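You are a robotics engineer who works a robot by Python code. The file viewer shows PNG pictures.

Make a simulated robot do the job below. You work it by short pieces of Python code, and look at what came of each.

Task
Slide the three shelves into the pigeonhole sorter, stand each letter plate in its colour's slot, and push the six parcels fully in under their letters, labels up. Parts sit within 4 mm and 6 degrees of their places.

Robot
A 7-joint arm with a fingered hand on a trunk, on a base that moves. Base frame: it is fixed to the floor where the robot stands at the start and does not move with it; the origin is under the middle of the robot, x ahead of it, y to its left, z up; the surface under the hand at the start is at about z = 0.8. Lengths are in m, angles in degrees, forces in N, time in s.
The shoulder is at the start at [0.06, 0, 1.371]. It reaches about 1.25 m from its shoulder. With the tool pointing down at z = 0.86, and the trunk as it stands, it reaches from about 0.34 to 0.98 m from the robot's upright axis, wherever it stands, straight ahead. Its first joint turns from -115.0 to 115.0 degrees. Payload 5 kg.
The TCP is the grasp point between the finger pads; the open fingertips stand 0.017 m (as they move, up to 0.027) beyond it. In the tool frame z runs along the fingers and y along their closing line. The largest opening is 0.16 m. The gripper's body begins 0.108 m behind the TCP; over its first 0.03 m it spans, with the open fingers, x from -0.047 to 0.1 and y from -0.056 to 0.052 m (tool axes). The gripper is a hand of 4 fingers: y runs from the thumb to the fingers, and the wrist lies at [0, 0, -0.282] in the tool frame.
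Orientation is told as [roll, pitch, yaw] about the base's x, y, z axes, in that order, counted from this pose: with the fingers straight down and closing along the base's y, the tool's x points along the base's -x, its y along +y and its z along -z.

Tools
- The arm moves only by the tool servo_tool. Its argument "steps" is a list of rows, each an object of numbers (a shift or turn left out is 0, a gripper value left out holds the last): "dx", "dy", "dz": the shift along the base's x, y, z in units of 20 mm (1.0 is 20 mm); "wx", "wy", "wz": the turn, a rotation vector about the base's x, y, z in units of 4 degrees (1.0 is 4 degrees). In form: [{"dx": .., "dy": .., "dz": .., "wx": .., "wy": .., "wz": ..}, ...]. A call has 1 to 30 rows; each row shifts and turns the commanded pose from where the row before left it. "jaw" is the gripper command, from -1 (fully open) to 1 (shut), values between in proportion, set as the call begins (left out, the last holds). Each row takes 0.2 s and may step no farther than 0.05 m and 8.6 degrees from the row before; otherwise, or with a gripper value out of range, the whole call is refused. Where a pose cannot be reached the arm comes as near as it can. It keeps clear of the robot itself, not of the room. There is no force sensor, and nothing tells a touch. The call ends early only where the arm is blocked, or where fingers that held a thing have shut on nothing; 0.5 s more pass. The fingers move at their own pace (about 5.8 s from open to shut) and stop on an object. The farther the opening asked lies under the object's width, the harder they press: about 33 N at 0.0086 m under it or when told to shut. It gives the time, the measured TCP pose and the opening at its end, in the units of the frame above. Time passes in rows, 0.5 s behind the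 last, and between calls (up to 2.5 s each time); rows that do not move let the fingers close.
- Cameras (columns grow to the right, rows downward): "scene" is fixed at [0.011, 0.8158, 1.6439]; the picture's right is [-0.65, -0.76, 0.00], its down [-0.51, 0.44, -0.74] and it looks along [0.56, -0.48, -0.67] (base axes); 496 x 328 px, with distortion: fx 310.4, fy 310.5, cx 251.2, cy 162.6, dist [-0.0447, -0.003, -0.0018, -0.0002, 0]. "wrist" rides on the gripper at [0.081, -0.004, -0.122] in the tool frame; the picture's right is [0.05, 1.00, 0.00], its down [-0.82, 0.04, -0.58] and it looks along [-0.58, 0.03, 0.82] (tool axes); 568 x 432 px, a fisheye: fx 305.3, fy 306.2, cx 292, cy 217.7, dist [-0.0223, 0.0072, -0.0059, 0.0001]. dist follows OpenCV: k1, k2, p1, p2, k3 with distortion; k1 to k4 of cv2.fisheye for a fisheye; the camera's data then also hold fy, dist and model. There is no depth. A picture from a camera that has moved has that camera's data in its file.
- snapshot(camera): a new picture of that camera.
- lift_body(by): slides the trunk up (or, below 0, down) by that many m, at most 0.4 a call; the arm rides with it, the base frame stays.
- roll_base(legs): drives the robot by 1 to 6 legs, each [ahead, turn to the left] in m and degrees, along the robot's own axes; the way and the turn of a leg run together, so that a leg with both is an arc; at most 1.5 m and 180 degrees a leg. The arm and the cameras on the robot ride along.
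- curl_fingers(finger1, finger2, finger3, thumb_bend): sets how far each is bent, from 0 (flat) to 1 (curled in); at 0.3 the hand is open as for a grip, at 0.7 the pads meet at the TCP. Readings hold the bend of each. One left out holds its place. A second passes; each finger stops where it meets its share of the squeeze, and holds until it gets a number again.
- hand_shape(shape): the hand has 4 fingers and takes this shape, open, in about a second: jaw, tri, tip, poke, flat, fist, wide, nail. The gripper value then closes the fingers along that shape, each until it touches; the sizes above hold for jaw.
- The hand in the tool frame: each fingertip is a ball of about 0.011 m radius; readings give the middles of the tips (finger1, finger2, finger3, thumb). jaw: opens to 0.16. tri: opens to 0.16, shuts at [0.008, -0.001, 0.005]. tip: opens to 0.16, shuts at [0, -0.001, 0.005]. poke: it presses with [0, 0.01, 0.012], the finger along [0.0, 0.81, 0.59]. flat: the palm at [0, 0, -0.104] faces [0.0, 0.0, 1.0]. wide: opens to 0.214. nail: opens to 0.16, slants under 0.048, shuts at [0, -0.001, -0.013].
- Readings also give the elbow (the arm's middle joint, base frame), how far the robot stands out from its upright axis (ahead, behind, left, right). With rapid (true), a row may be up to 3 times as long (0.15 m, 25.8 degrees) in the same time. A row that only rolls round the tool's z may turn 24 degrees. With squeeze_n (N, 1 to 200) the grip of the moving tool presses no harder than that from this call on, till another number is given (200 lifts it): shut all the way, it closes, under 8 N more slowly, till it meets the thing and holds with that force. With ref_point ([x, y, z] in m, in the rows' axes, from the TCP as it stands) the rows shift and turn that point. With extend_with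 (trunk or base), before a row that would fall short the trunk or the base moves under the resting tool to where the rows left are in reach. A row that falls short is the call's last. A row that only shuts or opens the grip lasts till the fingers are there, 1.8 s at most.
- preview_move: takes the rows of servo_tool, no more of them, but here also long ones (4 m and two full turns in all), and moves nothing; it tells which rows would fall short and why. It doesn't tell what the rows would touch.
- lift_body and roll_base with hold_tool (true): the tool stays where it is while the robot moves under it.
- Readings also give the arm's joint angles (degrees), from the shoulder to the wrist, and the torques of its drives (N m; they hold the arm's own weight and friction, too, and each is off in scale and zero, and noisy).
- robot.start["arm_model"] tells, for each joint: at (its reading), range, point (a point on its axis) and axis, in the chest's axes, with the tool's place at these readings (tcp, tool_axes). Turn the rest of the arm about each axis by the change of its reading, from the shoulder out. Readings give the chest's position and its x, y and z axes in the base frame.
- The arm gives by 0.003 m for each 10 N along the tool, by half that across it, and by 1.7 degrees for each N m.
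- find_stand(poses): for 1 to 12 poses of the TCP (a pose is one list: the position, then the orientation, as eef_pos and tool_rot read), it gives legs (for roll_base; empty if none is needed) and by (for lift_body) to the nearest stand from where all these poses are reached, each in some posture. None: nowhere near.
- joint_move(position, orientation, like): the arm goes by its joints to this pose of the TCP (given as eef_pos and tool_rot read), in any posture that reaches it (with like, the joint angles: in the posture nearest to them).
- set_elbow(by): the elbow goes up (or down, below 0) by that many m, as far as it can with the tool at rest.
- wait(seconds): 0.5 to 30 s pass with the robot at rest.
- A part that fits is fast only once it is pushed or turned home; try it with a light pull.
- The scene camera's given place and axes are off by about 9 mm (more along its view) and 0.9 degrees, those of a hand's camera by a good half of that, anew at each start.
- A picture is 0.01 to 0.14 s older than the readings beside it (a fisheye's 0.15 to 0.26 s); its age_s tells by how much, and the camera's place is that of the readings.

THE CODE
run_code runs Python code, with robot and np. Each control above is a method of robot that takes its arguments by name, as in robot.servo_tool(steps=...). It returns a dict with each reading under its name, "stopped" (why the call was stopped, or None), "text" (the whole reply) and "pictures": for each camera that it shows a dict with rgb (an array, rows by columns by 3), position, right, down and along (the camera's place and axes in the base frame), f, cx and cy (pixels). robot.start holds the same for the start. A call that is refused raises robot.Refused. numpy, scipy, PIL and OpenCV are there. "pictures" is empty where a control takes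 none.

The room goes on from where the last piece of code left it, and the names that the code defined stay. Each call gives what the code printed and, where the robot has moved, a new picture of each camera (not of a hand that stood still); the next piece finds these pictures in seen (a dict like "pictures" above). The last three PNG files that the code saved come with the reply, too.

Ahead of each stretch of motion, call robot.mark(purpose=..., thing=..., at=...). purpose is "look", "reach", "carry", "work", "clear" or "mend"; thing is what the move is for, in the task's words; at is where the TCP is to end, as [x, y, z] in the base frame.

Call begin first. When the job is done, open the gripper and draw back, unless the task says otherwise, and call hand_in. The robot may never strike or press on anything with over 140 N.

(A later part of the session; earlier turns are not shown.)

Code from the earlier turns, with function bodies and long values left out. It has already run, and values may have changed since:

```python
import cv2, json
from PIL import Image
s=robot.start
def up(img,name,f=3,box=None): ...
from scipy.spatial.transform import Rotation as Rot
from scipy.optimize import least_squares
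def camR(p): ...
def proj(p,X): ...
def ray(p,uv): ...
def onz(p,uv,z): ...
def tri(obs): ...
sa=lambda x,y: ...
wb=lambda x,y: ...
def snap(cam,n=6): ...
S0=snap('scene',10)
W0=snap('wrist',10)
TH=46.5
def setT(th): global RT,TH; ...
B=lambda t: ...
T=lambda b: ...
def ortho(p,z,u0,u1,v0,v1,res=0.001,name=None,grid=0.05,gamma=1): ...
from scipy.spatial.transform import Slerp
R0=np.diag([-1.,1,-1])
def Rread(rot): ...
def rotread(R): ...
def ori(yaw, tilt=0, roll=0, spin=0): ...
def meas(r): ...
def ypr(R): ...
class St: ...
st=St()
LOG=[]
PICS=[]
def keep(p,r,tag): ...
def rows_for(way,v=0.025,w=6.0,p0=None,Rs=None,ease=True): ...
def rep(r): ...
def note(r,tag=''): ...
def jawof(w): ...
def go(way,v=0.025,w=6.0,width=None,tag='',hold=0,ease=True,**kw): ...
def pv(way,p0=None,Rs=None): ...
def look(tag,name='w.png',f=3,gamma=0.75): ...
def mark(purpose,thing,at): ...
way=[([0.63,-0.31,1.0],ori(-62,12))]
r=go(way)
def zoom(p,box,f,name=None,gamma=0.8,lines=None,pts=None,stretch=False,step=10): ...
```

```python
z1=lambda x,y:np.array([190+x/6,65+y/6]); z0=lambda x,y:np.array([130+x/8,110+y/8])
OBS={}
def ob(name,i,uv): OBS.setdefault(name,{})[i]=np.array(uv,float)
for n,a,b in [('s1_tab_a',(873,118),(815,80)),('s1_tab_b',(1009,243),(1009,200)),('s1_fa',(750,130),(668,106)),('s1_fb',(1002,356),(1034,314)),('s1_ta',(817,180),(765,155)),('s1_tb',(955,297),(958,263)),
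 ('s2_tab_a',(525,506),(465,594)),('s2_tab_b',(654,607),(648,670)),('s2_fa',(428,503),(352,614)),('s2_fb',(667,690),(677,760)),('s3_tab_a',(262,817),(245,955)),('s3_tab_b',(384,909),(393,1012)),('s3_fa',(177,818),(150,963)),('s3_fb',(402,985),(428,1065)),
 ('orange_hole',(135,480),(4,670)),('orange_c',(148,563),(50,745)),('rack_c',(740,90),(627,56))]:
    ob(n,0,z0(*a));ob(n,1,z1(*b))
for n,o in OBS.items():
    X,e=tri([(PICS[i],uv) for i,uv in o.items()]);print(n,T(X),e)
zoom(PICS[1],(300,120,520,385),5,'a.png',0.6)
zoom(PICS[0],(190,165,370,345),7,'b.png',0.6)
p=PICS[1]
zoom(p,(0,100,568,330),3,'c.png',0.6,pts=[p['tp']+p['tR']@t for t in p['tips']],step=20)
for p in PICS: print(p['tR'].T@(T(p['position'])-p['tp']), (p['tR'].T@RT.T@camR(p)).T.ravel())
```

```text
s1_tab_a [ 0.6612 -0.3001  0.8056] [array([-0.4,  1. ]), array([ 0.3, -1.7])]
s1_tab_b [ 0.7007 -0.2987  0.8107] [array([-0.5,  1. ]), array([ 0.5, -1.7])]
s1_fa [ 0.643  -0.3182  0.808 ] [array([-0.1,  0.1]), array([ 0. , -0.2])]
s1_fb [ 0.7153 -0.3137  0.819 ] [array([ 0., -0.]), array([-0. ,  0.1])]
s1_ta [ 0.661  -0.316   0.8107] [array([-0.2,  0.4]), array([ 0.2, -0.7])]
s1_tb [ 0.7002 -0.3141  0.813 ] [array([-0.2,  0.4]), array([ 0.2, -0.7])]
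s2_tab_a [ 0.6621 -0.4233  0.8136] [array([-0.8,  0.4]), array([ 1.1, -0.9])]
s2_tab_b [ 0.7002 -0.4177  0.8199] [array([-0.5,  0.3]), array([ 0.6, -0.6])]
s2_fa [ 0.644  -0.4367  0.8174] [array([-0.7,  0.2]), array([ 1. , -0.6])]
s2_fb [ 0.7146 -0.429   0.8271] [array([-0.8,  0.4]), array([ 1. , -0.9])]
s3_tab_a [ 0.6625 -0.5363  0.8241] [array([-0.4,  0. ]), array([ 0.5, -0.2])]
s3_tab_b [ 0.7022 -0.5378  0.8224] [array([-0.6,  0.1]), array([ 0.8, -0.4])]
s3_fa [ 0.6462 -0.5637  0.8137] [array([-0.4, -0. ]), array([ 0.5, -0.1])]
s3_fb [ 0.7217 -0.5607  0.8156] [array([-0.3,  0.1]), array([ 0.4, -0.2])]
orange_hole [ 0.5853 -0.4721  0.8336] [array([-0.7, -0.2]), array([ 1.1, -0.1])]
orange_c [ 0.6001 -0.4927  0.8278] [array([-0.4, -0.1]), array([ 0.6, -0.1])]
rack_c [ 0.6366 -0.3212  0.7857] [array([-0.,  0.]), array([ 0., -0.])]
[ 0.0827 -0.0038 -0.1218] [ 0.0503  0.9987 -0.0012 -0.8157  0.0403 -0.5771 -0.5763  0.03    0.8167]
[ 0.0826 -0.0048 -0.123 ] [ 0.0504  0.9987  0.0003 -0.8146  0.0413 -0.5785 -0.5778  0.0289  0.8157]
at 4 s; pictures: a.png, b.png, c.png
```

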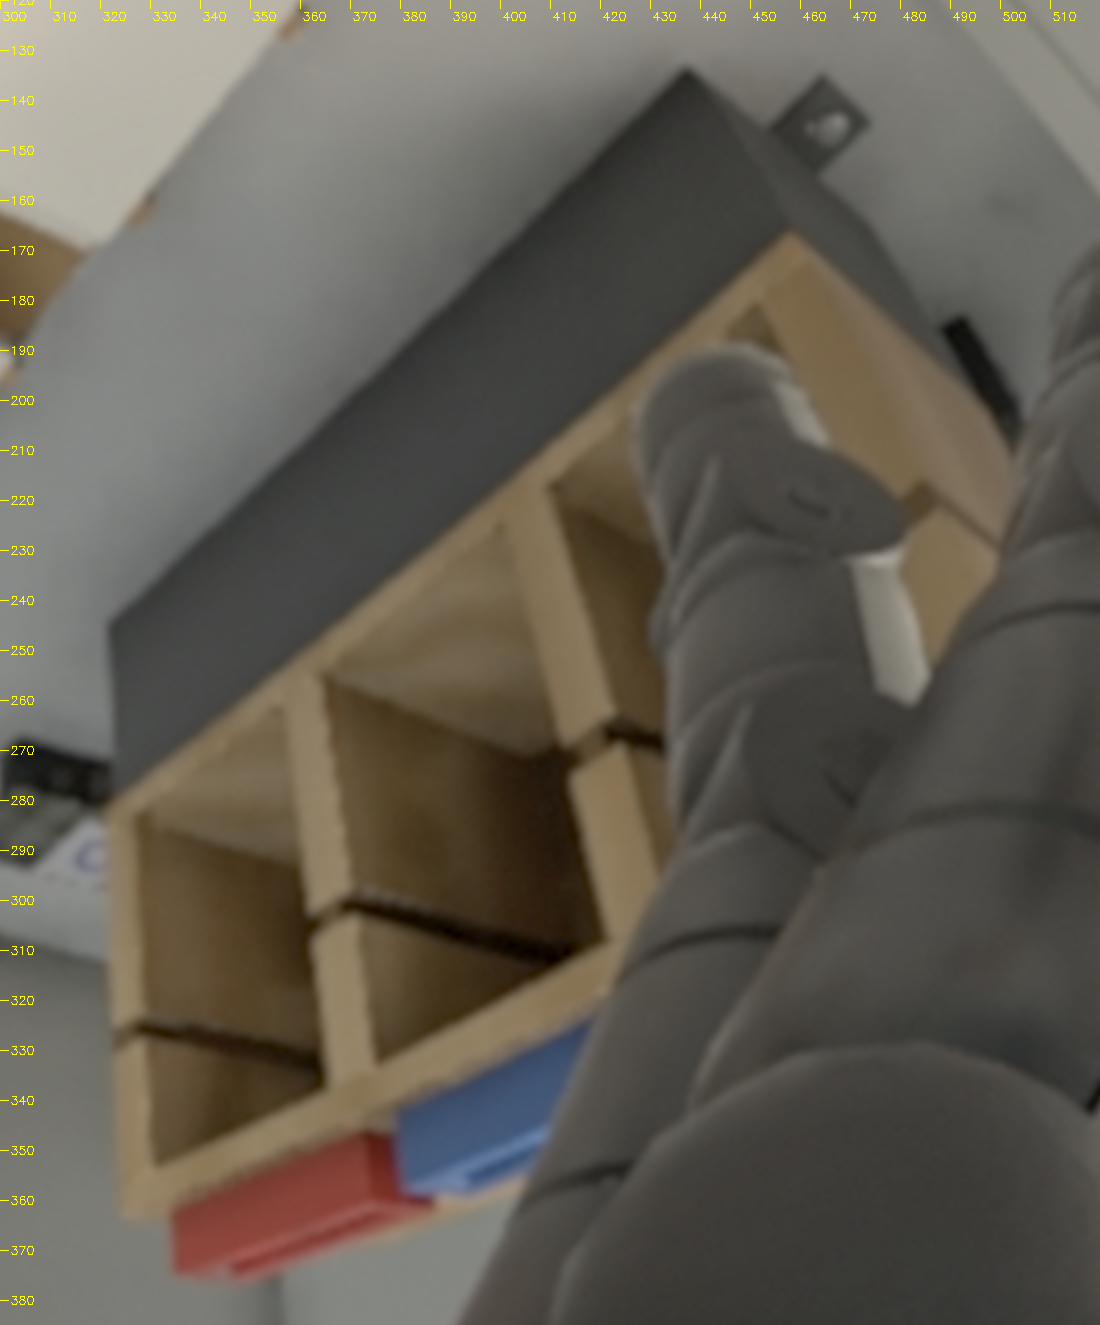

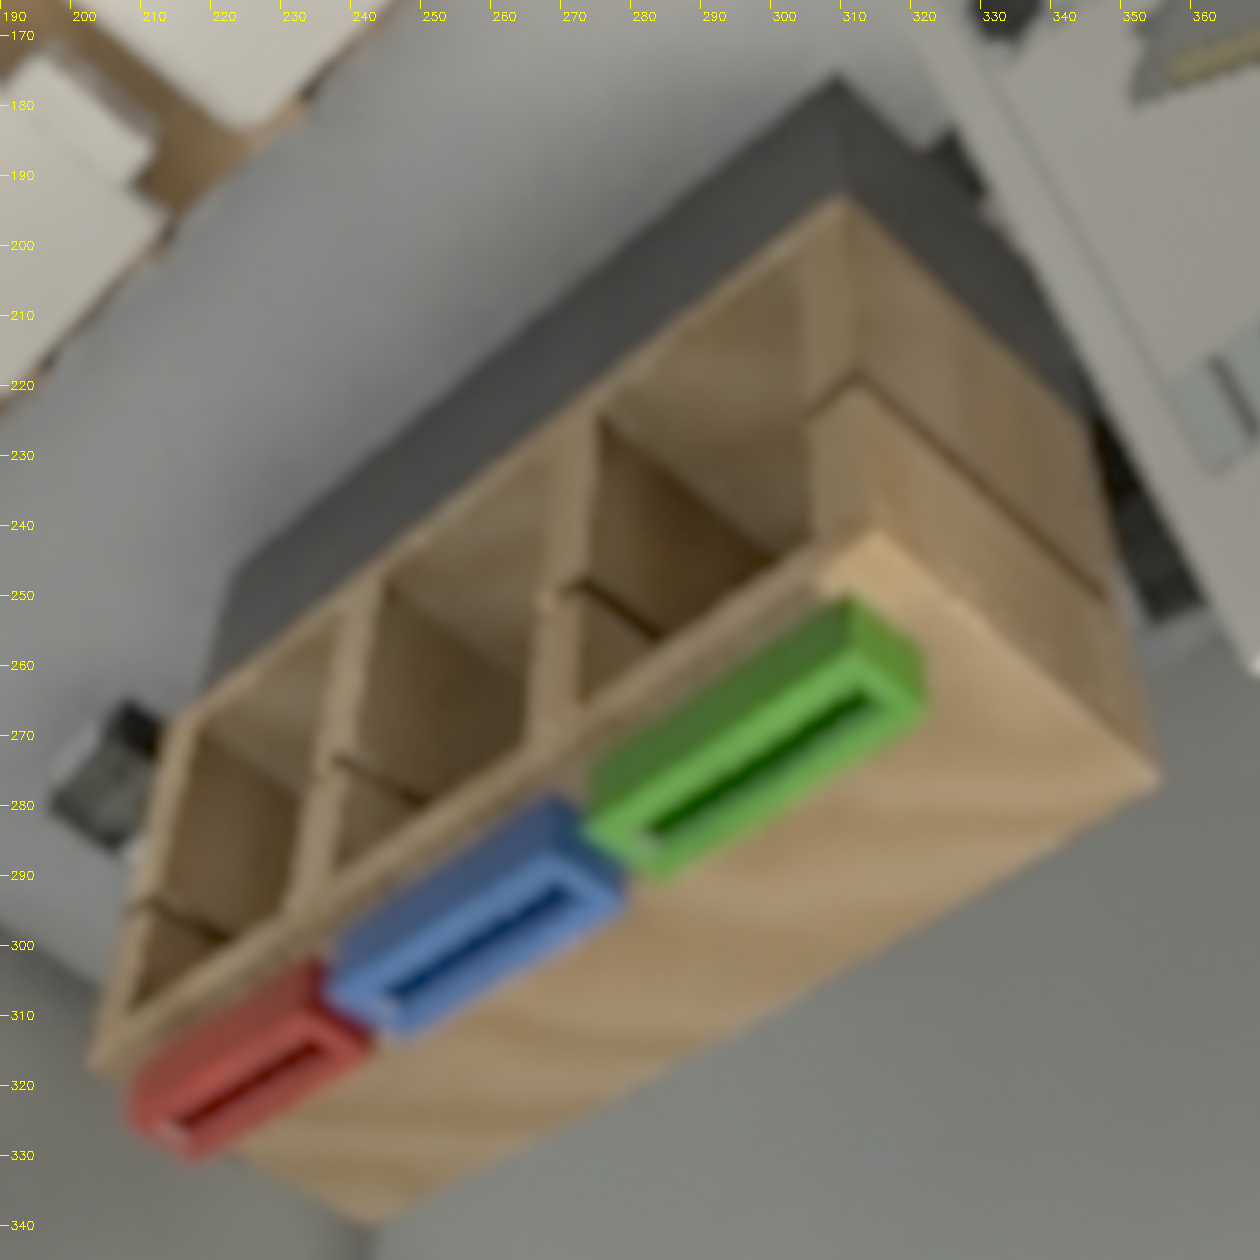

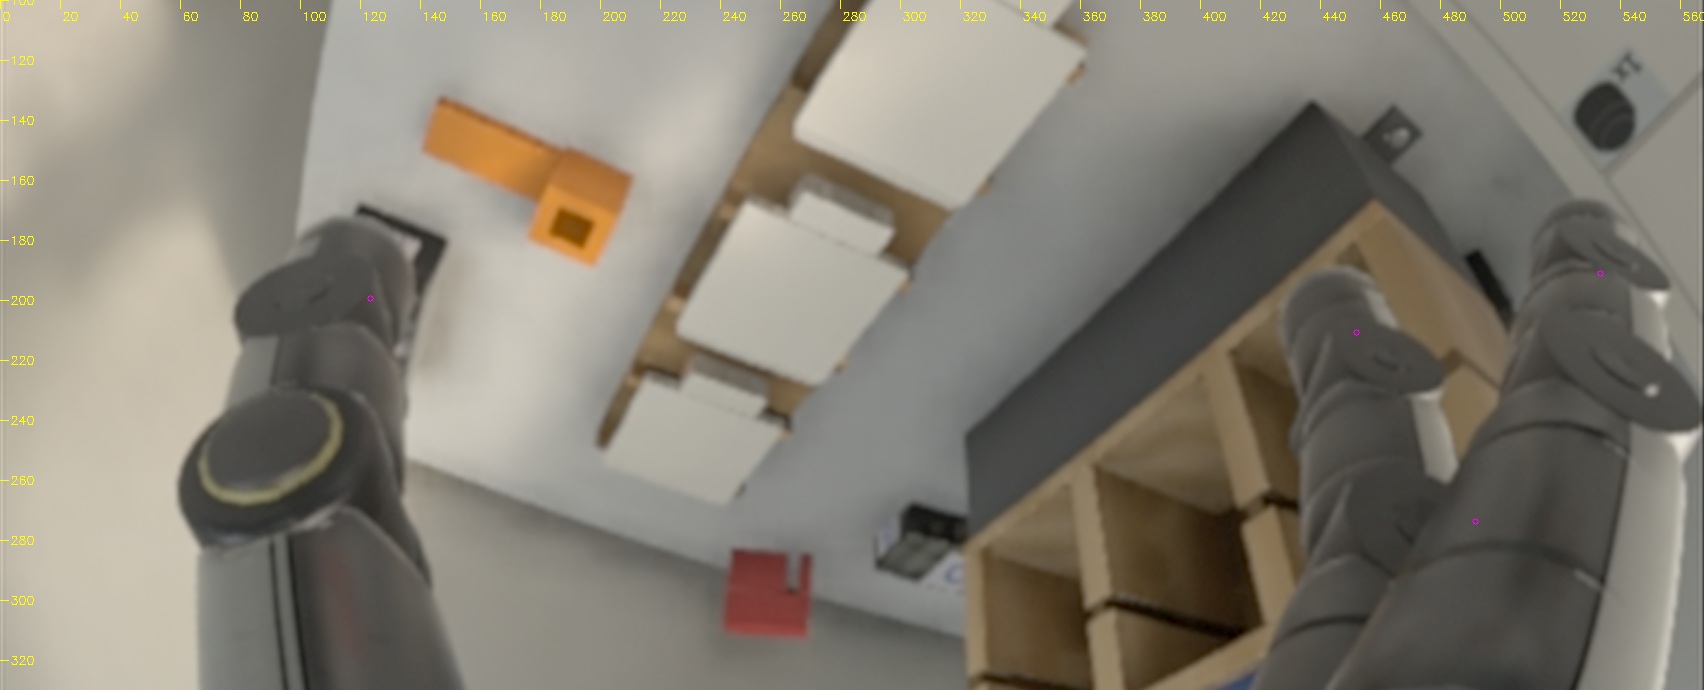

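```python
CP=np.array([0.0815,-0.004,-0.1222]); CR=Rot.from_matrix([p['tR'].T@RT.T@camR(p) for p in PICS]).mean().as_matrix()
PAR={};PRI={}
def par(n,v,sg=None):
    PAR[n]=v
    PRI[n]=(v,sg if sg else 0.2)
for k in 'xyz': par('h'+k,0,0.004);par('hr'+k,0,0.008);par('c'+k,0,0.009);par('cr'+k,0,0.015)
for n,v in dict(su=0.82,sv=-0.41,sy=0,z0=0.775,z1=0.85,z2=0.858,zg=0.92,z3=0.977,z4=0.985,pit=0.082,wt=0.014,D=0.09,sl_u0=0.005,sl_u1=0.025,sl_w=0.036,z5=1.0,zs=0.807,sw=0.038,sl=0.085,tw=0.02,tl=0.017,th=0.014).items(): par(n,v)
par('gh',0.007,0.002);par('sth',0.005,0.002)
for i,v in enumerate([-0.318,-0.443,-0.568]): par('s%du'%(i+1),0.68);par('s%dv'%(i+1),v);par('s%dy'%(i+1),0,0.02)
def Rz(a): c,s_=np.cos(a),np.sin(a); return np.array([[c,-s_,0],[s_,c,0],[0,0,1]])
def env(P):
    E=dict(P);E['np']=np
    E['So']=lambda a,b,z: np.array([P['su'],P['sv'],0])+Rz(P['sy'])@np.array([a,b,z])
    E['Sh']=lambda i,a,b,z: np.array([P['s%du'%i],P['s%dv'%i],P['zs']])+Rz(P['s%dy'%i]-np.pi/2)@np.array([a,b,z])
    E['Pt']=lambda n: np.array([P[n+'_u'],P[n+'_v'],P[n+'_z']])
    E['Ob']=lambda n,a,b,z: np.array([P[n+'_u'],P[n+'_v'],0])+Rz(P[n+'_y'])@np.array([a,b,z])
    E['W']=1.5*P['pit']+P['wt']/2
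    return E
def toolpose(p):
    if 'fp' not in p:
        R2=RT.T@camR(p)@CR.T; R=Rot.from_matrix([R2,p['tR']]).mean().as_matrix()
        p['fp']=(p['tp']+T(p['position'])-R@CP)/2; p['fR']=R
    return p['fp'],p['fR']
def cam(i,P=None):
    P=P or PAR
    if i=='S' or isinstance(i,dict):
        p=S0 if i=='S' else i; q=dict(p); pos=p['position']+[P['c'+k] for k in 'xyz']; R=camR(p)@Rot.from_rotvec([P['cr'+k] for k in 'xyz']).as_matrix()
    else:
        i=i%len(PICS); p=PICS[i]; q=dict(p); tp,tR=toolpose(p)
        tp=tp+[P.get('n%d%s'%(i,k),0) for k in 'xyz']; tR=Rot.from_rotvec([P.get('n%dr%s'%(i,k),0) for k in 'xyz']).as_matrix()@tR
        pos=B(tp+tR@(CP+[P['h'+k] for k in 'xyz'])); R=RT@tR@CR@Rot.from_rotvec([P['hr'+k] for k in 'xyz']).as_matrix()
        q['tp'],q['tR']=tp,tR
    q['position']=pos;q['right'],q['down'],q['along']=R.T; return q
PO=[] # (pic,expr,uv,sigma)
EO={} # key->(pic,exprA,exprB,uvs,sigma)
TO=[] # (pic,tipcentre tool,uv,sigma)
_cc={}
def ev(e,E):
    if e not in _cc: _cc[e]=compile(e,'e','eval')
    return eval(_cc[e],E)
def crays(p,uv):
    K=np.array([[p['f'],0,p['cx']],[0,p['fy'],p['cy']],[0,0,1.]]); uv=np.array(uv,float).reshape(-1,1,2)
    n=(cv2.fisheye.undistortPoints(uv,K,np.array(p['dist'],float)) if p['model']=='fisheye' else cv2.undistortPoints(uv,K,np.array(p['dist'],float)))[:,0]
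    v=np.c_[n,np.ones(len(n))]; return v/np.linalg.norm(v,axis=1)[:,None]
def resid(P,split=False):
    E=env(P);C={};out=[]
    def c(i):
        if i not in C: C[i]=cam(i,P)
        return C[i]
    for i,e,uv,sg in PO: out.append((proj(c(i),B(ev(e,E)))-uv)/sg)
    for i,t,uv,sg in TO: out.append((proj(c(i),B(c(i)['tp']+c(i)['tR']@t))-uv)/sg)
    for i,a,b,rs,sg in EO.values():
        q=c(i);n=np.cross(B(ev(a,E))-q['position'],B(ev(b,E))-q['position']);n/=np.linalg.norm(n)
        out.append(rs@(np.array([q['right'],q['down'],q['along']])@n)*305/sg)
    if split: return out
    out.append([(P[k]-PRI[k][0])/PRI[k][1] for k in P])
    return np.concatenate(out)
SD={}
def solve(only=None,show=True):
    for i in set([o[0] for o in PO]+[o[0] for o in EO.values()]):
        if i!='S' and 'n%dx'%i not in PAR:
            for k in 'xyz': par('n%d%s'%(i,k),0,0.0005);par('n%dr%s'%(i,k),0,0.0012)
    ks=list(PAR) if only is None else [k for k in PAR if only(k)]
    f=lambda x:resid({**PAR,**dict(zip(ks,x))})
    o=least_squares(f,[PAR[k] for k in ks],loss='soft_l1',f_scale=2,x_scale=0.001,max_nfev=25)
    PAR.update(zip(ks,o.x)); sd=np.sqrt(np.diag(np.linalg.inv(o.jac.T@o.jac))); SD.update(zip(ks,sd))
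    if show: print('rms',np.sqrt(np.mean(o.fun**2)).round(2),'; '.join('%s %.4f±%.1f'%(k,PAR[k],d*1000) for k,d in zip(ks,sd) if not(k[0]=='n' and k[1].isdigit())))
def po(i,e,uv,sg=0.7): PO.append((i,e,np.array(uv,float),sg))
for k in (1,2,3):
    for n,e in [('tab_a','Sh(%d,-tl,-tw,0)'),('tab_b','Sh(%d,-tl,tw,0)'),('fa','Sh(%d,0,-sw,0)'),('fb','Sh(%d,0,sw,0)'),('ta','Sh(%d,0,-tw,0)'),('tb','Sh(%d,0,tw,0)')]:
        for i,uv in OBS.get('s%d_%s'%(k,n),{}).items(): po(i,e%k,uv)
zc=lambda x,y:np.array([220+x/14,115+y/14])
for e,uv in [('Sh(1,0,-sw,0)',(447,797)),('Sh(1,0,sw,0)',(170,797)),('Sh(1,-tl,tw,0)',(228,836)),('Sh(1,-tl,-tw,0)',(378,836)),('Sh(2,-tl,tw,0)',(254,544)),('Sh(2,-tl,-tw,0)',(390,544)),('Sh(3,-tl,tw,0)',(274,290)),('Sh(3,-tl,-tw,0)',(402,290))]: po('S',e,zc(*uv))
po(1,'Sh(2,-tl,-tw,-th)',z1(474,558));po(1,'Sh(2,-tl,tw,-th)',z1(645,632));po(1,'Sh(3,-tl,tw,-th)',z1(397,968))
def fp(n,X,obs,sg=0.8):
    for k,x in zip('uvz',X): par(n+'_'+k,x)
    for i,uv in obs: po(i,"Pt('%s')"%n,uv,sg)
fp('oh',[.585,-.47,.82],list(OBS['orange_hole'].items())+[('S',zc(654,409))])
fp('rc',[.636,-.32,.785],list(OBS['rack_c'].items())+[('S',zc(470,845))])
y1=lambda x,y:np.array([300+x/5,120+y/5]); y0=lambda x,y:np.array([190+x/7,165+y/7])
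for e,a,b in [('So(0,W,z0)',(838,72),(688,66)),('So(0,-W,z0)',(232,577),(108,625)),('So(0,W,z1)',(845,193),(792,231)),('So(0,-W,z1)',(170,722),(106,806)),('So(0,-W,z4)',(87,1064),(122,1218)),('So(0,W,z4)',(876,527),None),('So(D,W,z4)',(1162,778),None),('So(D,-W,z4)',(372,1227),None),
  ('So(0,pit/2+wt/2,z2)',(600,412),(548,485)),('So(0,-pit/2+wt/2,z2)',(385,578),(324,674)),('So(0,-W+wt,z2)',(197,728),(137,814)),('So(0,-W+wt,z3)',(126,1015),(154,1167)),('So(0,-pit/2+wt/2,z3)',(330,872),(376,1063)),
  ('So(0,-W+wt,zg)',(155,903),(143,1030)),('So(0,-pit/2+wt/2,zg)',(350,763),(352,902)),('So(0,pit/2+wt/2,zg)',(588,585),(618,726)),
  ('So(sl_u0,-pit-sl_w,z5)',(124,1120),(174,1273)),('So(sl_u0,-pit+sl_w,z5)',(300,1010),(378,1197)),('So(sl_u0,-pit+sl_w,z4)',(314,957),(366,1131)),('So(sl_u0,pit+sl_w,z5)',(858,648),None),('So(sl_u1,pit+sl_w,z5)',(928,706),None),('So(sl_u0,pit+sl_w,z4)',(850,595),None),('So(sl_u0,pit-sl_w,z5)',(583,828),None),('So(sl_u1,pit-sl_w,z5)',(656,884),None),('So(sl_u1,-pit-sl_w,z5)',(193,1164),None)]:
    po(0,e,y0(*a))
    if b: po(1,e,y1(*b))
po('S','So(D,W,z4)',sa(340,240),1);po('S','So(D,-W,z4)',sa(395,88),1)
fp('bb',[.68,-.213,.78],[('S',sa(603,455)),(0,wb(855,295)),(1,wb(1162,70))],1.2)
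fp('bt',[.83,-.217,1.06],[('S',sa(400,216)),(0,wb(1113,783))],1.2)
fp('cl',[.54,-.33,.81],[('S',sa(750,356)),(0,wb(529,283)),(1,wb(614,153))],1)
TO+= [(1,np.array([0,-0.093,0.004]),np.array([117.5,193]),3),(1,np.array([0,0.0905,0.006]),np.array([445.5,207]),3),(1,np.array([0.03,0.1248,-0.015]),np.array([529,187]),3)]
solve()
```

```text
rms 0.59 hx -0.0017±1.2; hrx 0.0072±3.5; cx 0.0003±7.1; crx 0.0077±5.6; hy 0.0034±1.4; hry -0.0027±3.3; cy 0.0017±6.9; cry -0.0018±6.0; hz -0.0034±1.5; hrz -0.0081±4.3; cz 0.0011±7.0; crz 0.0061±8.1; su 0.8151±2.0; sv -0.4051±1.8; sy 0.0039±5.2; z0 0.8030±2.9; z1 0.8694±2.4; z2 0.8789±2.3; zg 0.9452±2.1; z3 0.9849±2.0; z4 0.9960±2.0; pit 0.0810±0.5; wt 0.0130±0.9; D 0.0921±1.2; sl_u0 0.0071±0.6; sl_u1 0.0278±0.9; sl_w 0.0357±0.4; z5 1.0129±1.9; zs 0.8188±3.1; sw 0.0375±0.4; sl 0.0850±200.0; tw 0.0198±0.3; tl 0.0165±0.5; th 0.0127±1.0; gh 0.0070±2.0; sth 0.0050±2.0; s1u 0.6802±1.8; s1v -0.3129±1.7; s1y 0.0165±10.1; s2u 0.6829±1.9; s2v -0.4364±2.5; s2y 0.0183±12.2; s3u 0.6856±2.2; s3v -0.5588±3.5; s3y 0.0106±14.8; oh_u 0.5864±1.9; oh_v -0.4823±8.6; oh_z 0.8242±9.5; rc_u 0.6359±2.0; rc_v -0.3167±2.8; rc_z 0.7981±6.6; bb_u 0.6814±2.6; bb_v -0.2148±1.8; bb_z 0.7976±6.5; bt_u 0.8295±4.9; bt_v -0.2151±2.9; bt_z 1.0677±5.4; cl_u 0.5444±2.1; cl_v -0.3250±4.0; cl_z 0.8287±9.1
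at 4 s; pictures: none, as the robot has not moved
```

```python
def curl(**k):
    r=robot.curl_fingers(**k); note(r,'curl'); print('  tips',r['fingertips'],'bend',r['bend']); return r
way=[([0.675,-0.295,0.895],ori(-89,20))]
mark('reach','first shelf',way[0][0])
r=curl(finger1=0.25,finger2=0.52,finger3=1.0,thumb_bend=0.52)
r=go(way); print(r['fingertips'],r['bend']); look('above shelf 1')
S1=snap('scene'); zoom(S1,(170,60,310,200),7,'s.png');
```

```text
t 5.0 stop None | p [ 0.6312 -0.3111  0.9989] ypr [-62.2  12.1  -0.1] | err mm [ 1.2 -1.1 -1.1] deg [-0.1  0.  -0.2] | w 0.1606 q [-27.9, 46.1, -2.8, 112.1, -25.8, 14.2, -23.5]
  tips [[0.03, 0.0972, 0.0034], [0.0005, 0.0596, 0.0102], [-0.0298, 0.0599, 0.0149], [0.0004, -0.0756, 0.0072]] bend [0.25, 0.45, 0.44, 0.35]
t 6.7 stop None | p [ 0.6758 -0.2949  0.8934] ypr [-89.   20.1  -0.1] | err mm [ 0.8  0.1 -1.6] deg [-0.1  0.1 -0. ] | w 0.1341 q [-47.1, 62.6, -18.5, 100.0, -12.8, 15.9, 3.5]
[[0.03, 0.0972, 0.0034], [0.0001, 0.0473, 0.0058], [-0.03, -0.0166, -0.0092], [0.0004, -0.0493, 0.0041]] [0.25, 0.52, 0.82, 0.52]
pic 2 above shelf 1
at 7 s; pictures: scene, wrist, w.png, s.png
```

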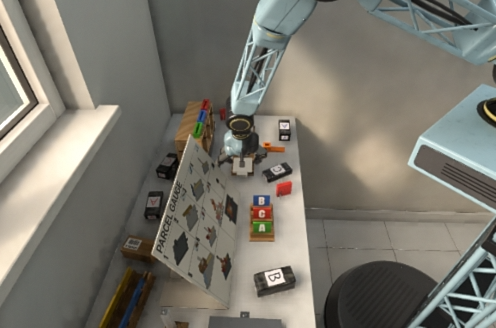

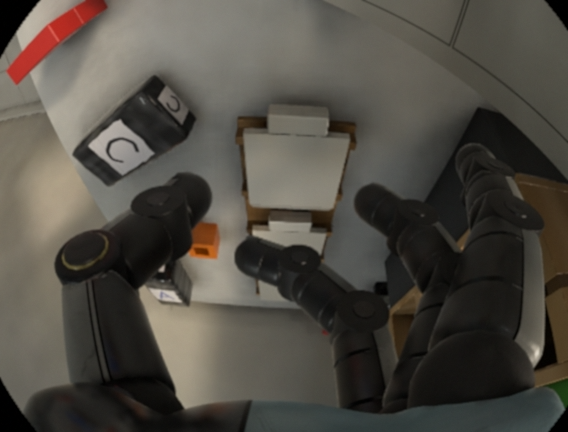

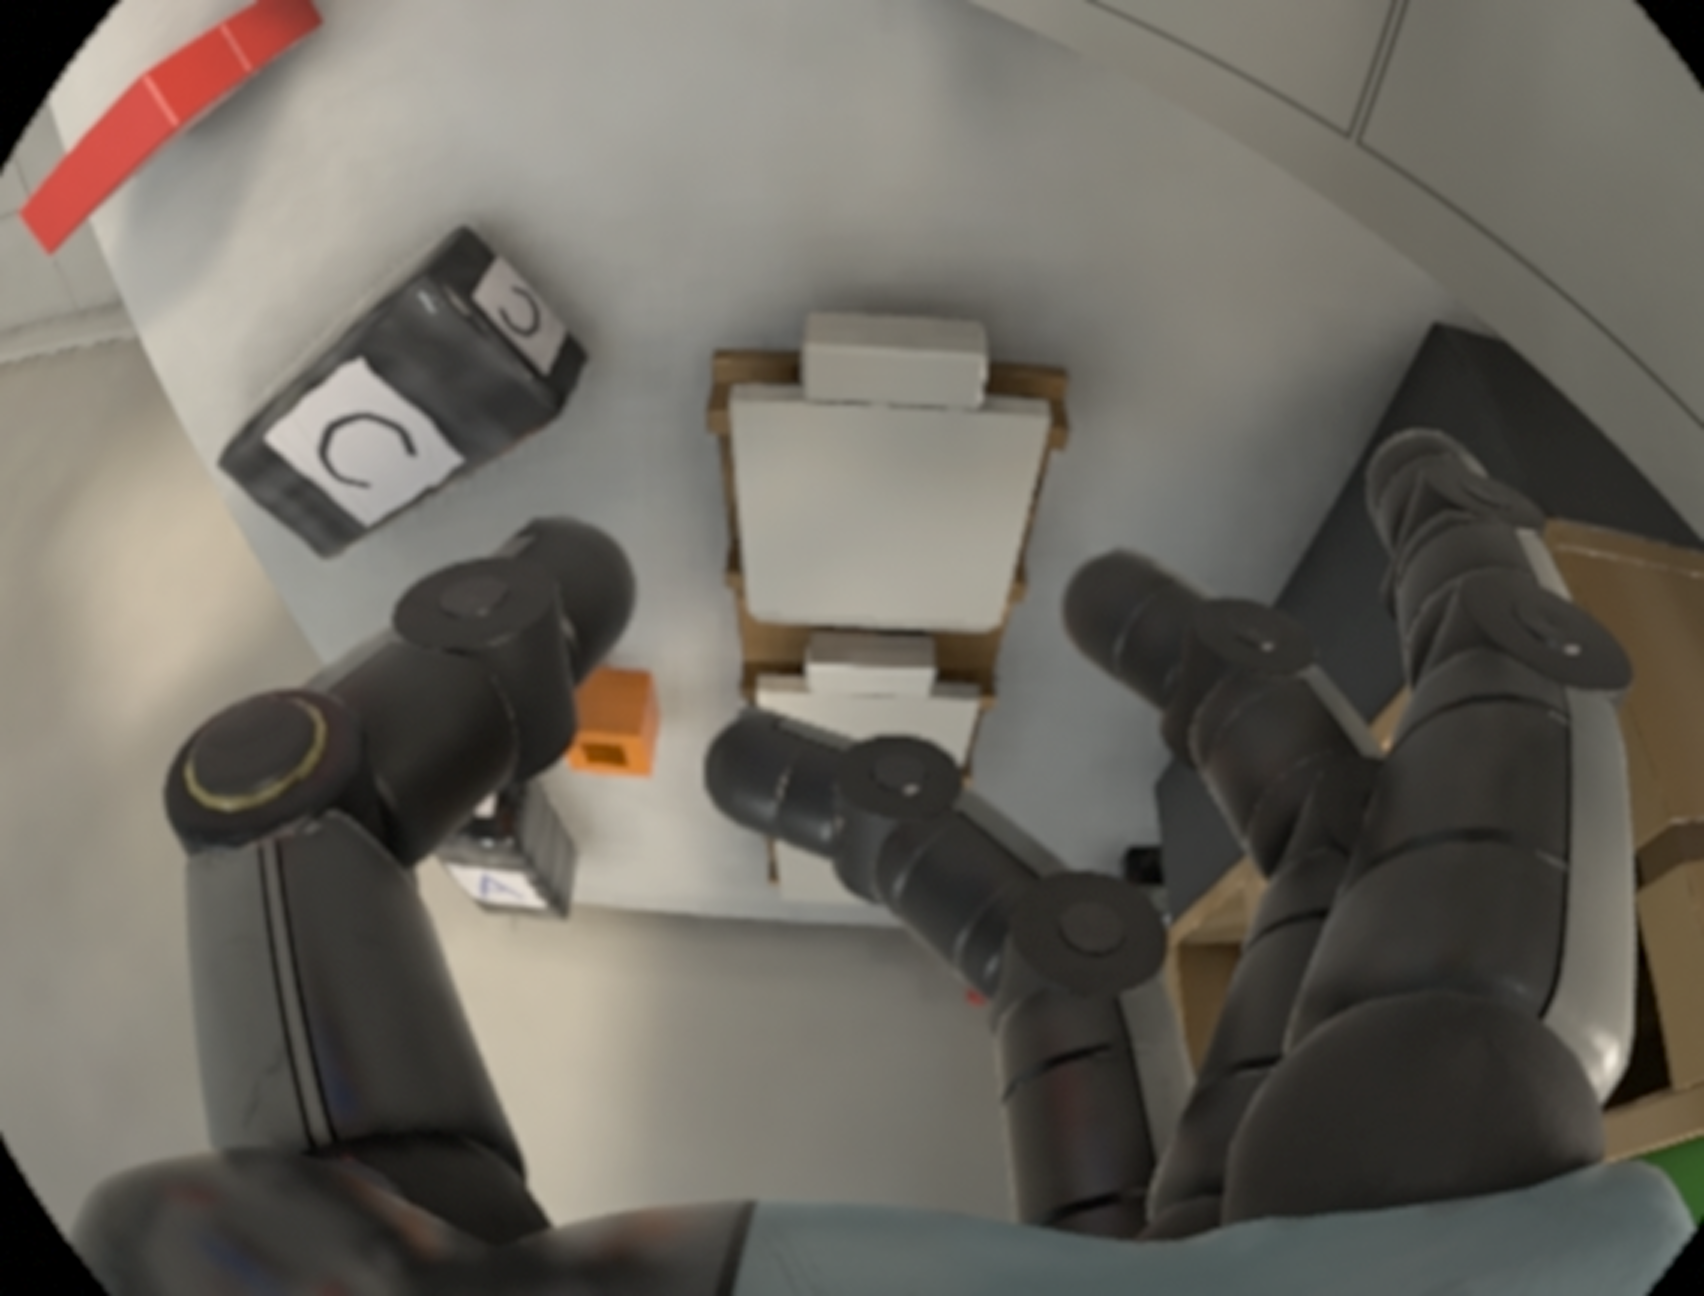

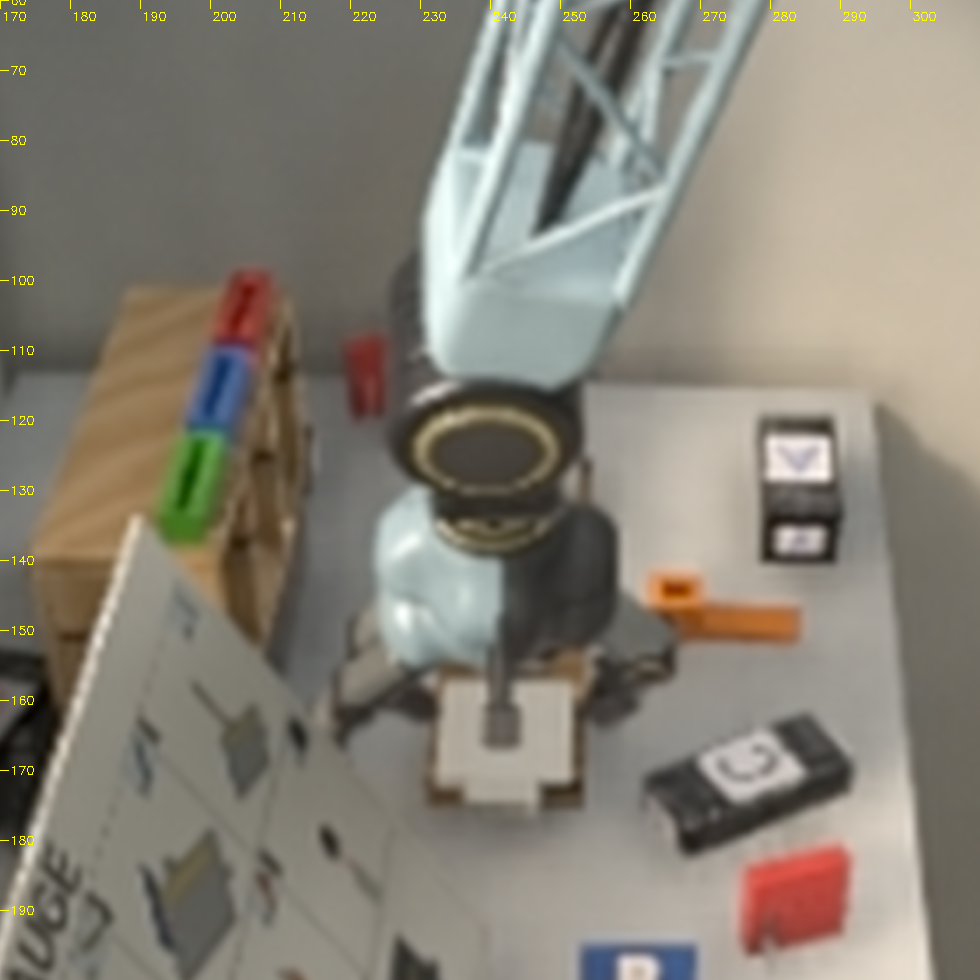

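```python
p=snap('wrist'); PICS[2]['rgb']=p['rgb']; print(p['position'],PICS[2]['position'])
zoom(PICS[2],(228,95,365,245),9,'a.png',1.0,stretch=True)
zoom(PICS[2],(120,150,440,330),5,'b.png',0.6)
zoom(PICS[2],(360,90,568,400),4,'c.png',0.6);
```

```text
[0.5877 0.3645 0.981 ] [0.5877 0.3645 0.981 ]
at 7 s; pictures: a.png, b.png, c.png
```

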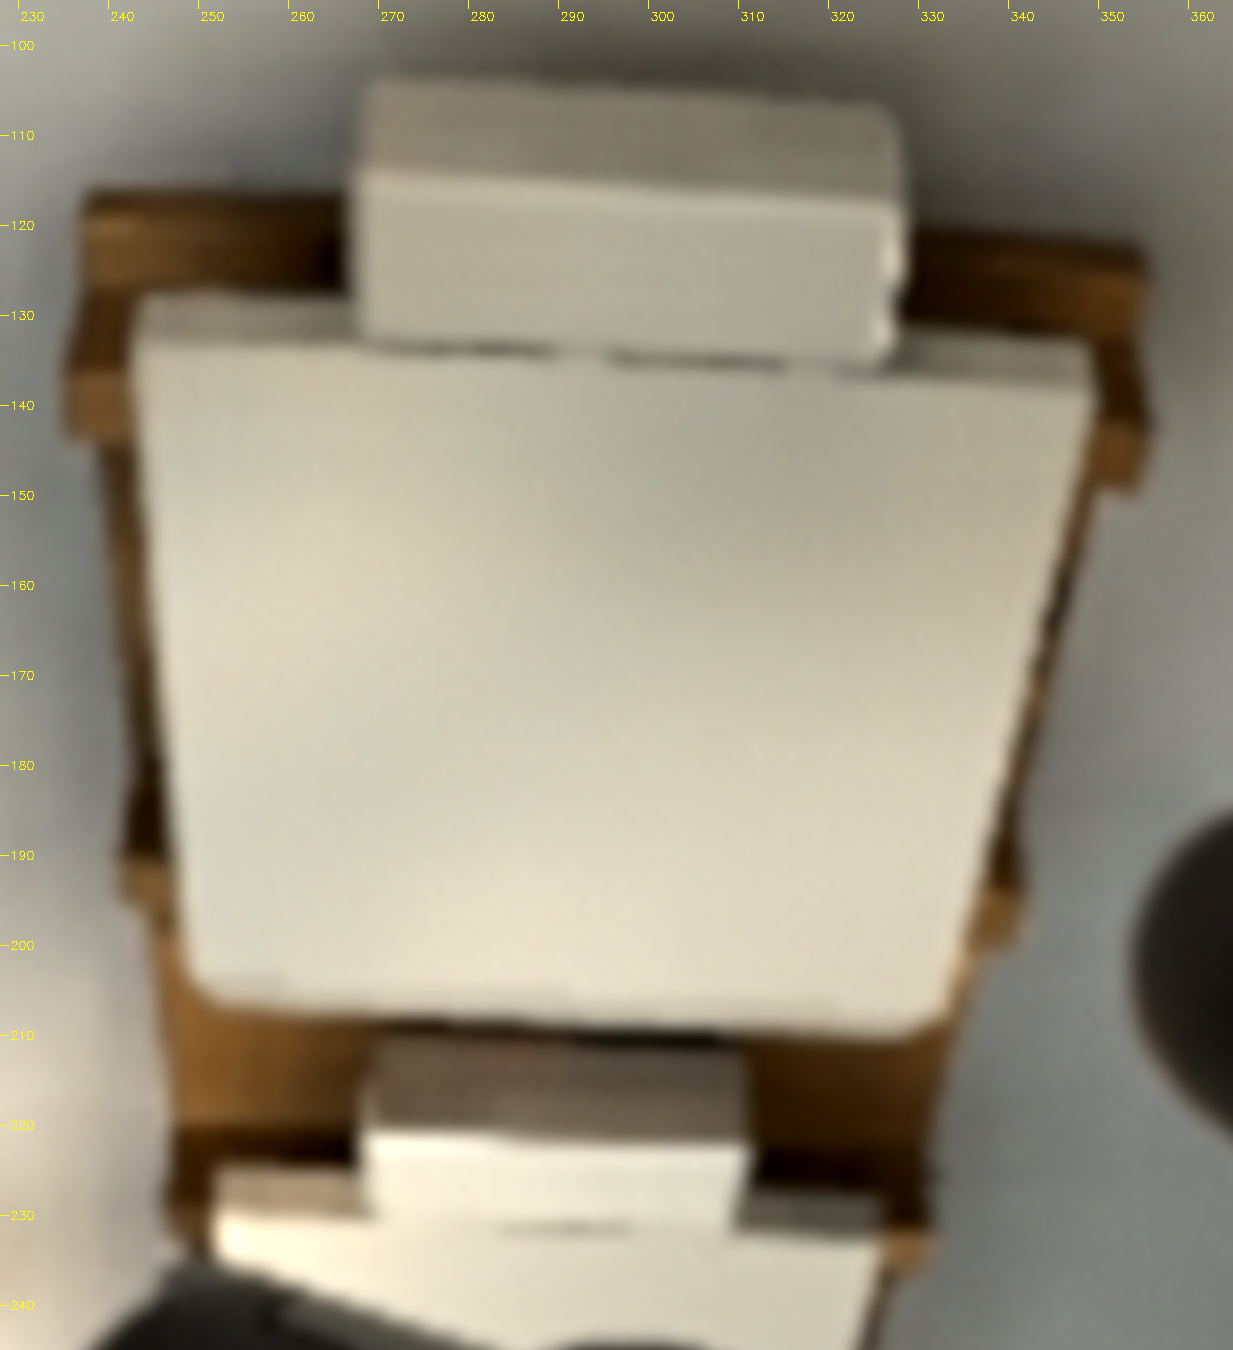

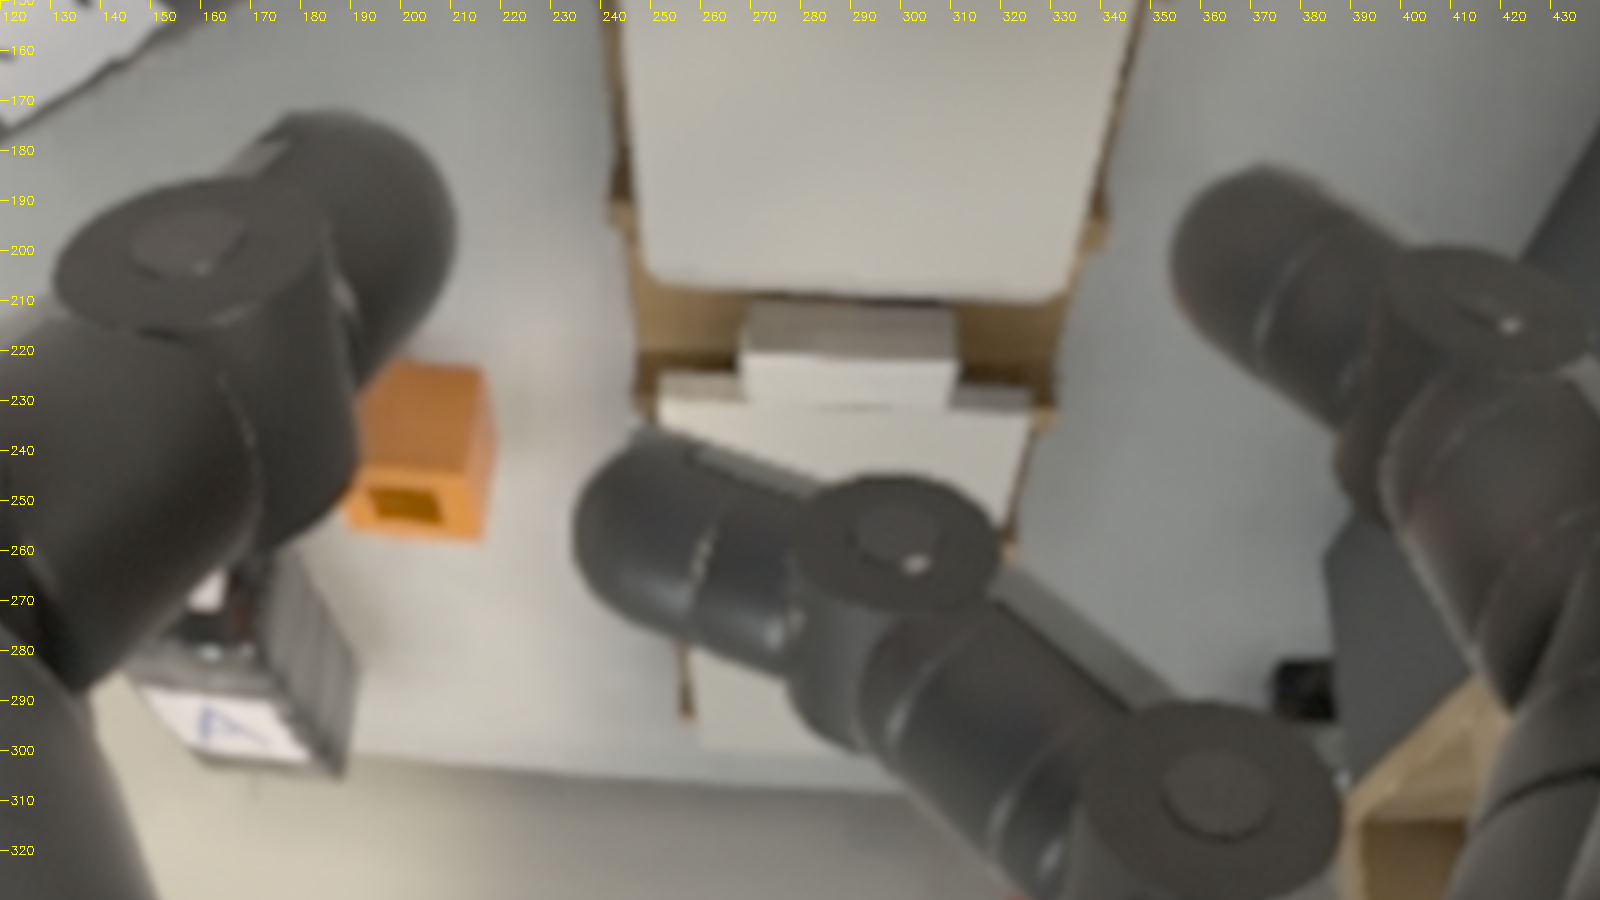

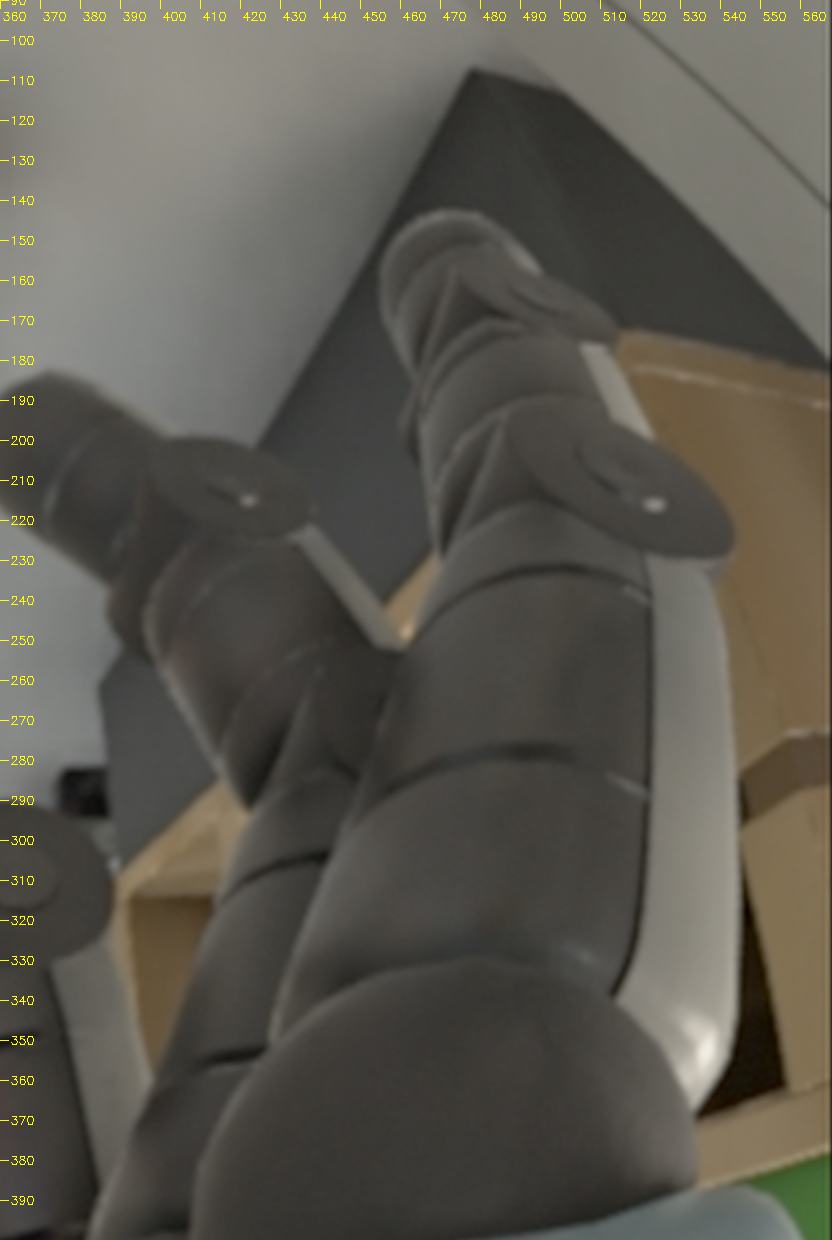

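```python
from scipy.ndimage import map_coordinates, gaussian_filter1d
a2=lambda x,y:np.array([228+x/9,95+y/9]); b2=lambda x,y:np.array([120+x/5,150+y/5]); c2=lambda x,y:np.array([360+x/4,90+y/4])
for e,uv in [('Sh(1,-tl,-tw,0)',(350,170)),('Sh(1,-tl,tw,0)',(907,203)),('Sh(1,-tl,-tw,-th)',(366,76)),('Sh(1,-tl,tw,-th)',(897,106)),('Sh(1,0,-sw,0)',(130,340)),('Sh(1,0,sw,0)',(1101,393)),('Sh(1,0,-sw,-sth)',(136,291)),('Sh(1,0,sw,-sth)',(1092,342)),
 ('Sh(2,-tl,-tw,0)',(362,1130)),('Sh(2,-tl,tw,0)',(752,1145)),('Sh(2,-tl,-tw,-th)',(376,1035)),('Sh(2,-tl,tw,-th)',(747,1050)),('Sh(2,0,-sw,0)',(211,1213)),('Sh(2,0,sw,0)',(884,1241)),('Sh(2,0,-sw,-sth)',(216,1164)),("Pt('rc')",(82,200))]: po(2,e,a2(*uv))
po(2,"Pt('oh')",b2(405,505));po(2,"Pt('cl')",wb(366,447),1.2)
for e,uv in [('So(0,W,z0)',(473,67)),('So(0,-W,z0)',(98,686)),('So(0,W,z1)',(620,328)),('So(0,-W,z1)',(116,878))]: po(2,e,c2(*uv))
def prof(img,pts):
    return np.stack([map_coordinates(img[...,k].astype(float),[pts[...,1],pts[...,0]],order=3,mode='nearest') for k in range(3)],-1)
def findedge(img,q,n,rng,avg=1.5):
    ts=np.arange(-rng-.5,rng+.51,0.1); tg=np.c_[-n[:,1],n[:,0]]
    P_=q[:,None,None]+ts[None,:,None,None]*n[:,None,None]+np.array([-avg,0,avg])[None,None,:,None]*tg[:,None,None]
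    g=np.linalg.norm(gaussian_filter1d(prof(img,P_).mean(2),4,axis=1,order=1),axis=-1)*10
    k=g[:,5:-5].argmax(1)+5; ok=(k>5)&(k<len(ts)-6)
    return q+ts[k][:,None]*n,g[np.arange(len(q)),k]*ok
def tipfit(i,c,r,a0,a1):
    img=PICS[i]['rgb'];c=np.array(c,float)
    a=np.radians(np.linspace(a0,a1,25));n=np.c_[np.cos(a),np.sin(a)]
    e,g=findedge(img,c+r*n,n,4,0.5); rs=crays(PICS[i],e[g>3])
    d=np.linalg.lstsq(rs,np.ones(len(rs)),rcond=None)[0]; ang=np.arccos(1/np.linalg.norm(d)); d/=np.linalg.norm(d)
    p=PICS[i]; return proj(p,p['position']+camR(p)@d),ang,np.std(np.arccos(rs@d))*305
TO.clear()
for k,c,r_,a0,a1 in [(3,(188,196),23,-80,45),(1,(374,203),20,120,240),(2,(253,256),19,100,235)]:
    uv,ang,sd=tipfit(2,c,r_,a0,a1); t=PICS[2]['tips'][k]; q=cam(2)
    print(k,uv,np.sin(ang)*np.linalg.norm(t-CP),sd,proj(q,B(q['tp']+q['tR']@t)))
    if k!=2: TO.append((2,t,uv,2.0))
def edge(i,a,b,rng=2.0,sg=0.4,t0=0.15,t1=0.85,n=6,th=3,show=False):
    E=env(PAR);q=cam(i);A,Bb=ev(a,E),ev(b,E);t=np.linspace(t0,t1,n)[:,None]
    X=A+(Bb-A)*t;uv=proj(q,B(X));d=proj(q,B(X+(Bb-A)*0.01))-uv;d/=np.linalg.norm(d,axis=1)[:,None];nn=np.c_[-d[:,1],d[:,0]]
    e,g=findedge(q['rgb'],uv,nn,rng);ok=g>th
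    if show: print(a,b,(((e-uv)*nn).sum(1))[ok].round(1))
    if ok.sum(): EO[(i,a,b,t0)]=(i,a,b,crays(q,e[ok]),sg*np.sqrt(max(ok.sum()/2,1)))
PAR['sl']=0.087
solve()
def box(f,a0,a1,b0,b1,z0,z1):
    c=[[[f(a,b,z) for z in(z0,z1)] for b in(b0,b1)] for a in(a0,a1)];L=[]
    for i in(0,1):
        for j in(0,1): L+=[(c[0][i][j],c[1][i][j]),(c[i][0][j],c[i][1][j]),(c[i][j][0],c[i][j][1])]
    return L
def shelf_lines(f):
    P=PAR;return box(f,0,P['sl'],-P['sw'],P['sw'],-P['sth'],0)+box(f,-P['tl'],0,-P['tw'],P['tw'],-P['th'],0)
def sorter_lines():
    E=env(PAR);So=E['So'];P=PAR;W=E['W']
    L=box(So,0,P['D'],-W,W,P['z1'],P['z4'])+[(So(0,-W,P['z0']),So(0,W,P['z0']))]
    for c in(-1,0,1):
        h=(P['pit']-P['wt'])/2;m=c*P['pit']
        L+=box(So,0,0,m-h,m+h,P['z2'],P['z3'])+box(So,P['sl_u0'],P['sl_u1'],m-P['sl_w'],m+P['sl_w'],P['z4'],P['z5'])
    for d in(-.5,.5): L.append((So(0,-W,P['zg']+d*P['gh']),So(0,W,P['zg']+d*P['gh'])))
    return L
E=env(PAR);L=sum([shelf_lines(lambda a,b,z:E['Sh'](k,a,b,z)) for k in(1,2,3)],[])+sorter_lines()
zoom(cam(2),(200,80,568,400),4,'a.png',lines=L)
zoom(cam(1),(180,60,520,390),4,'b.png',lines=L)
zoom(cam(0),(130,110,370,345),5,'c.png',lines=L);
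```

```text
3 [187.8293 197.0553] 0.012138098355803529 0.12244614013298594 [190.5109 195.1316]
1 [372.7653 202.8366] 0.010017703168255053 0.12510632869886454 [376.8824 203.1576]
2 [252.9952 256.9471] 0.009850058288545759 0.17493822430921924 [251.3148 260.8291]
rms 0.64 hx -0.0020±1.0; hrx 0.0040±2.4; cx 0.0020±7.0; crx 0.0075±5.6; hy 0.0054±0.9; hry -0.0019±3.2; cy 0.0016±6.8; cry -0.0029±5.9; hz -0.0012±1.4; hrz -0.0069±4.0; cz -0.0001±7.0; crz 0.0063±7.6; su 0.8182±1.2; sv -0.4042±1.6; sy 0.0036±4.8; z0 0.8015±1.9; z1 0.8688±1.6; z2 0.8777±1.8; zg 0.9439±1.6; z3 0.9837±1.6; z4 0.9951±1.6; pit 0.0811±0.4; wt 0.0122±0.9; D 0.0913±1.2; sl_u0 0.0064±0.6; sl_u1 0.0270±0.9; sl_w 0.0357±0.4; z5 1.0120±1.6; zs 0.8208±1.6; sw 0.0372±0.3; sl 0.0850±200.0; tw 0.0199±0.2; tl 0.0165±0.4; th 0.0125±0.5; gh 0.0070±2.0; sth 0.0058±0.5; s1u 0.6824±0.9; s1v -0.3113±1.2; s1y 0.0182±7.3; s2u 0.6847±1.0; s2v -0.4333±1.6; s2y 0.0184±10.3; s3u 0.6877±1.4; s3v -0.5549±2.0; s3y 0.0091±14.6; oh_u 0.5889±1.3; oh_v -0.4769±2.6; oh_z 0.8274±2.2; rc_u 0.6383±1.0; rc_v -0.3149±1.6; rc_z 0.7997±2.3; bb_u 0.6842±2.3; bb_v -0.2143±1.7; bb_z 0.7974±6.3; bt_u 0.8308±4.7; bt_v -0.2138±2.8; bt_z 1.0676±5.3; cl_u 0.5472±1.4; cl_v -0.3256±1.7; cl_z 0.8239±2.4
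at 7 s; pictures: a.png, b.png, c.png
```

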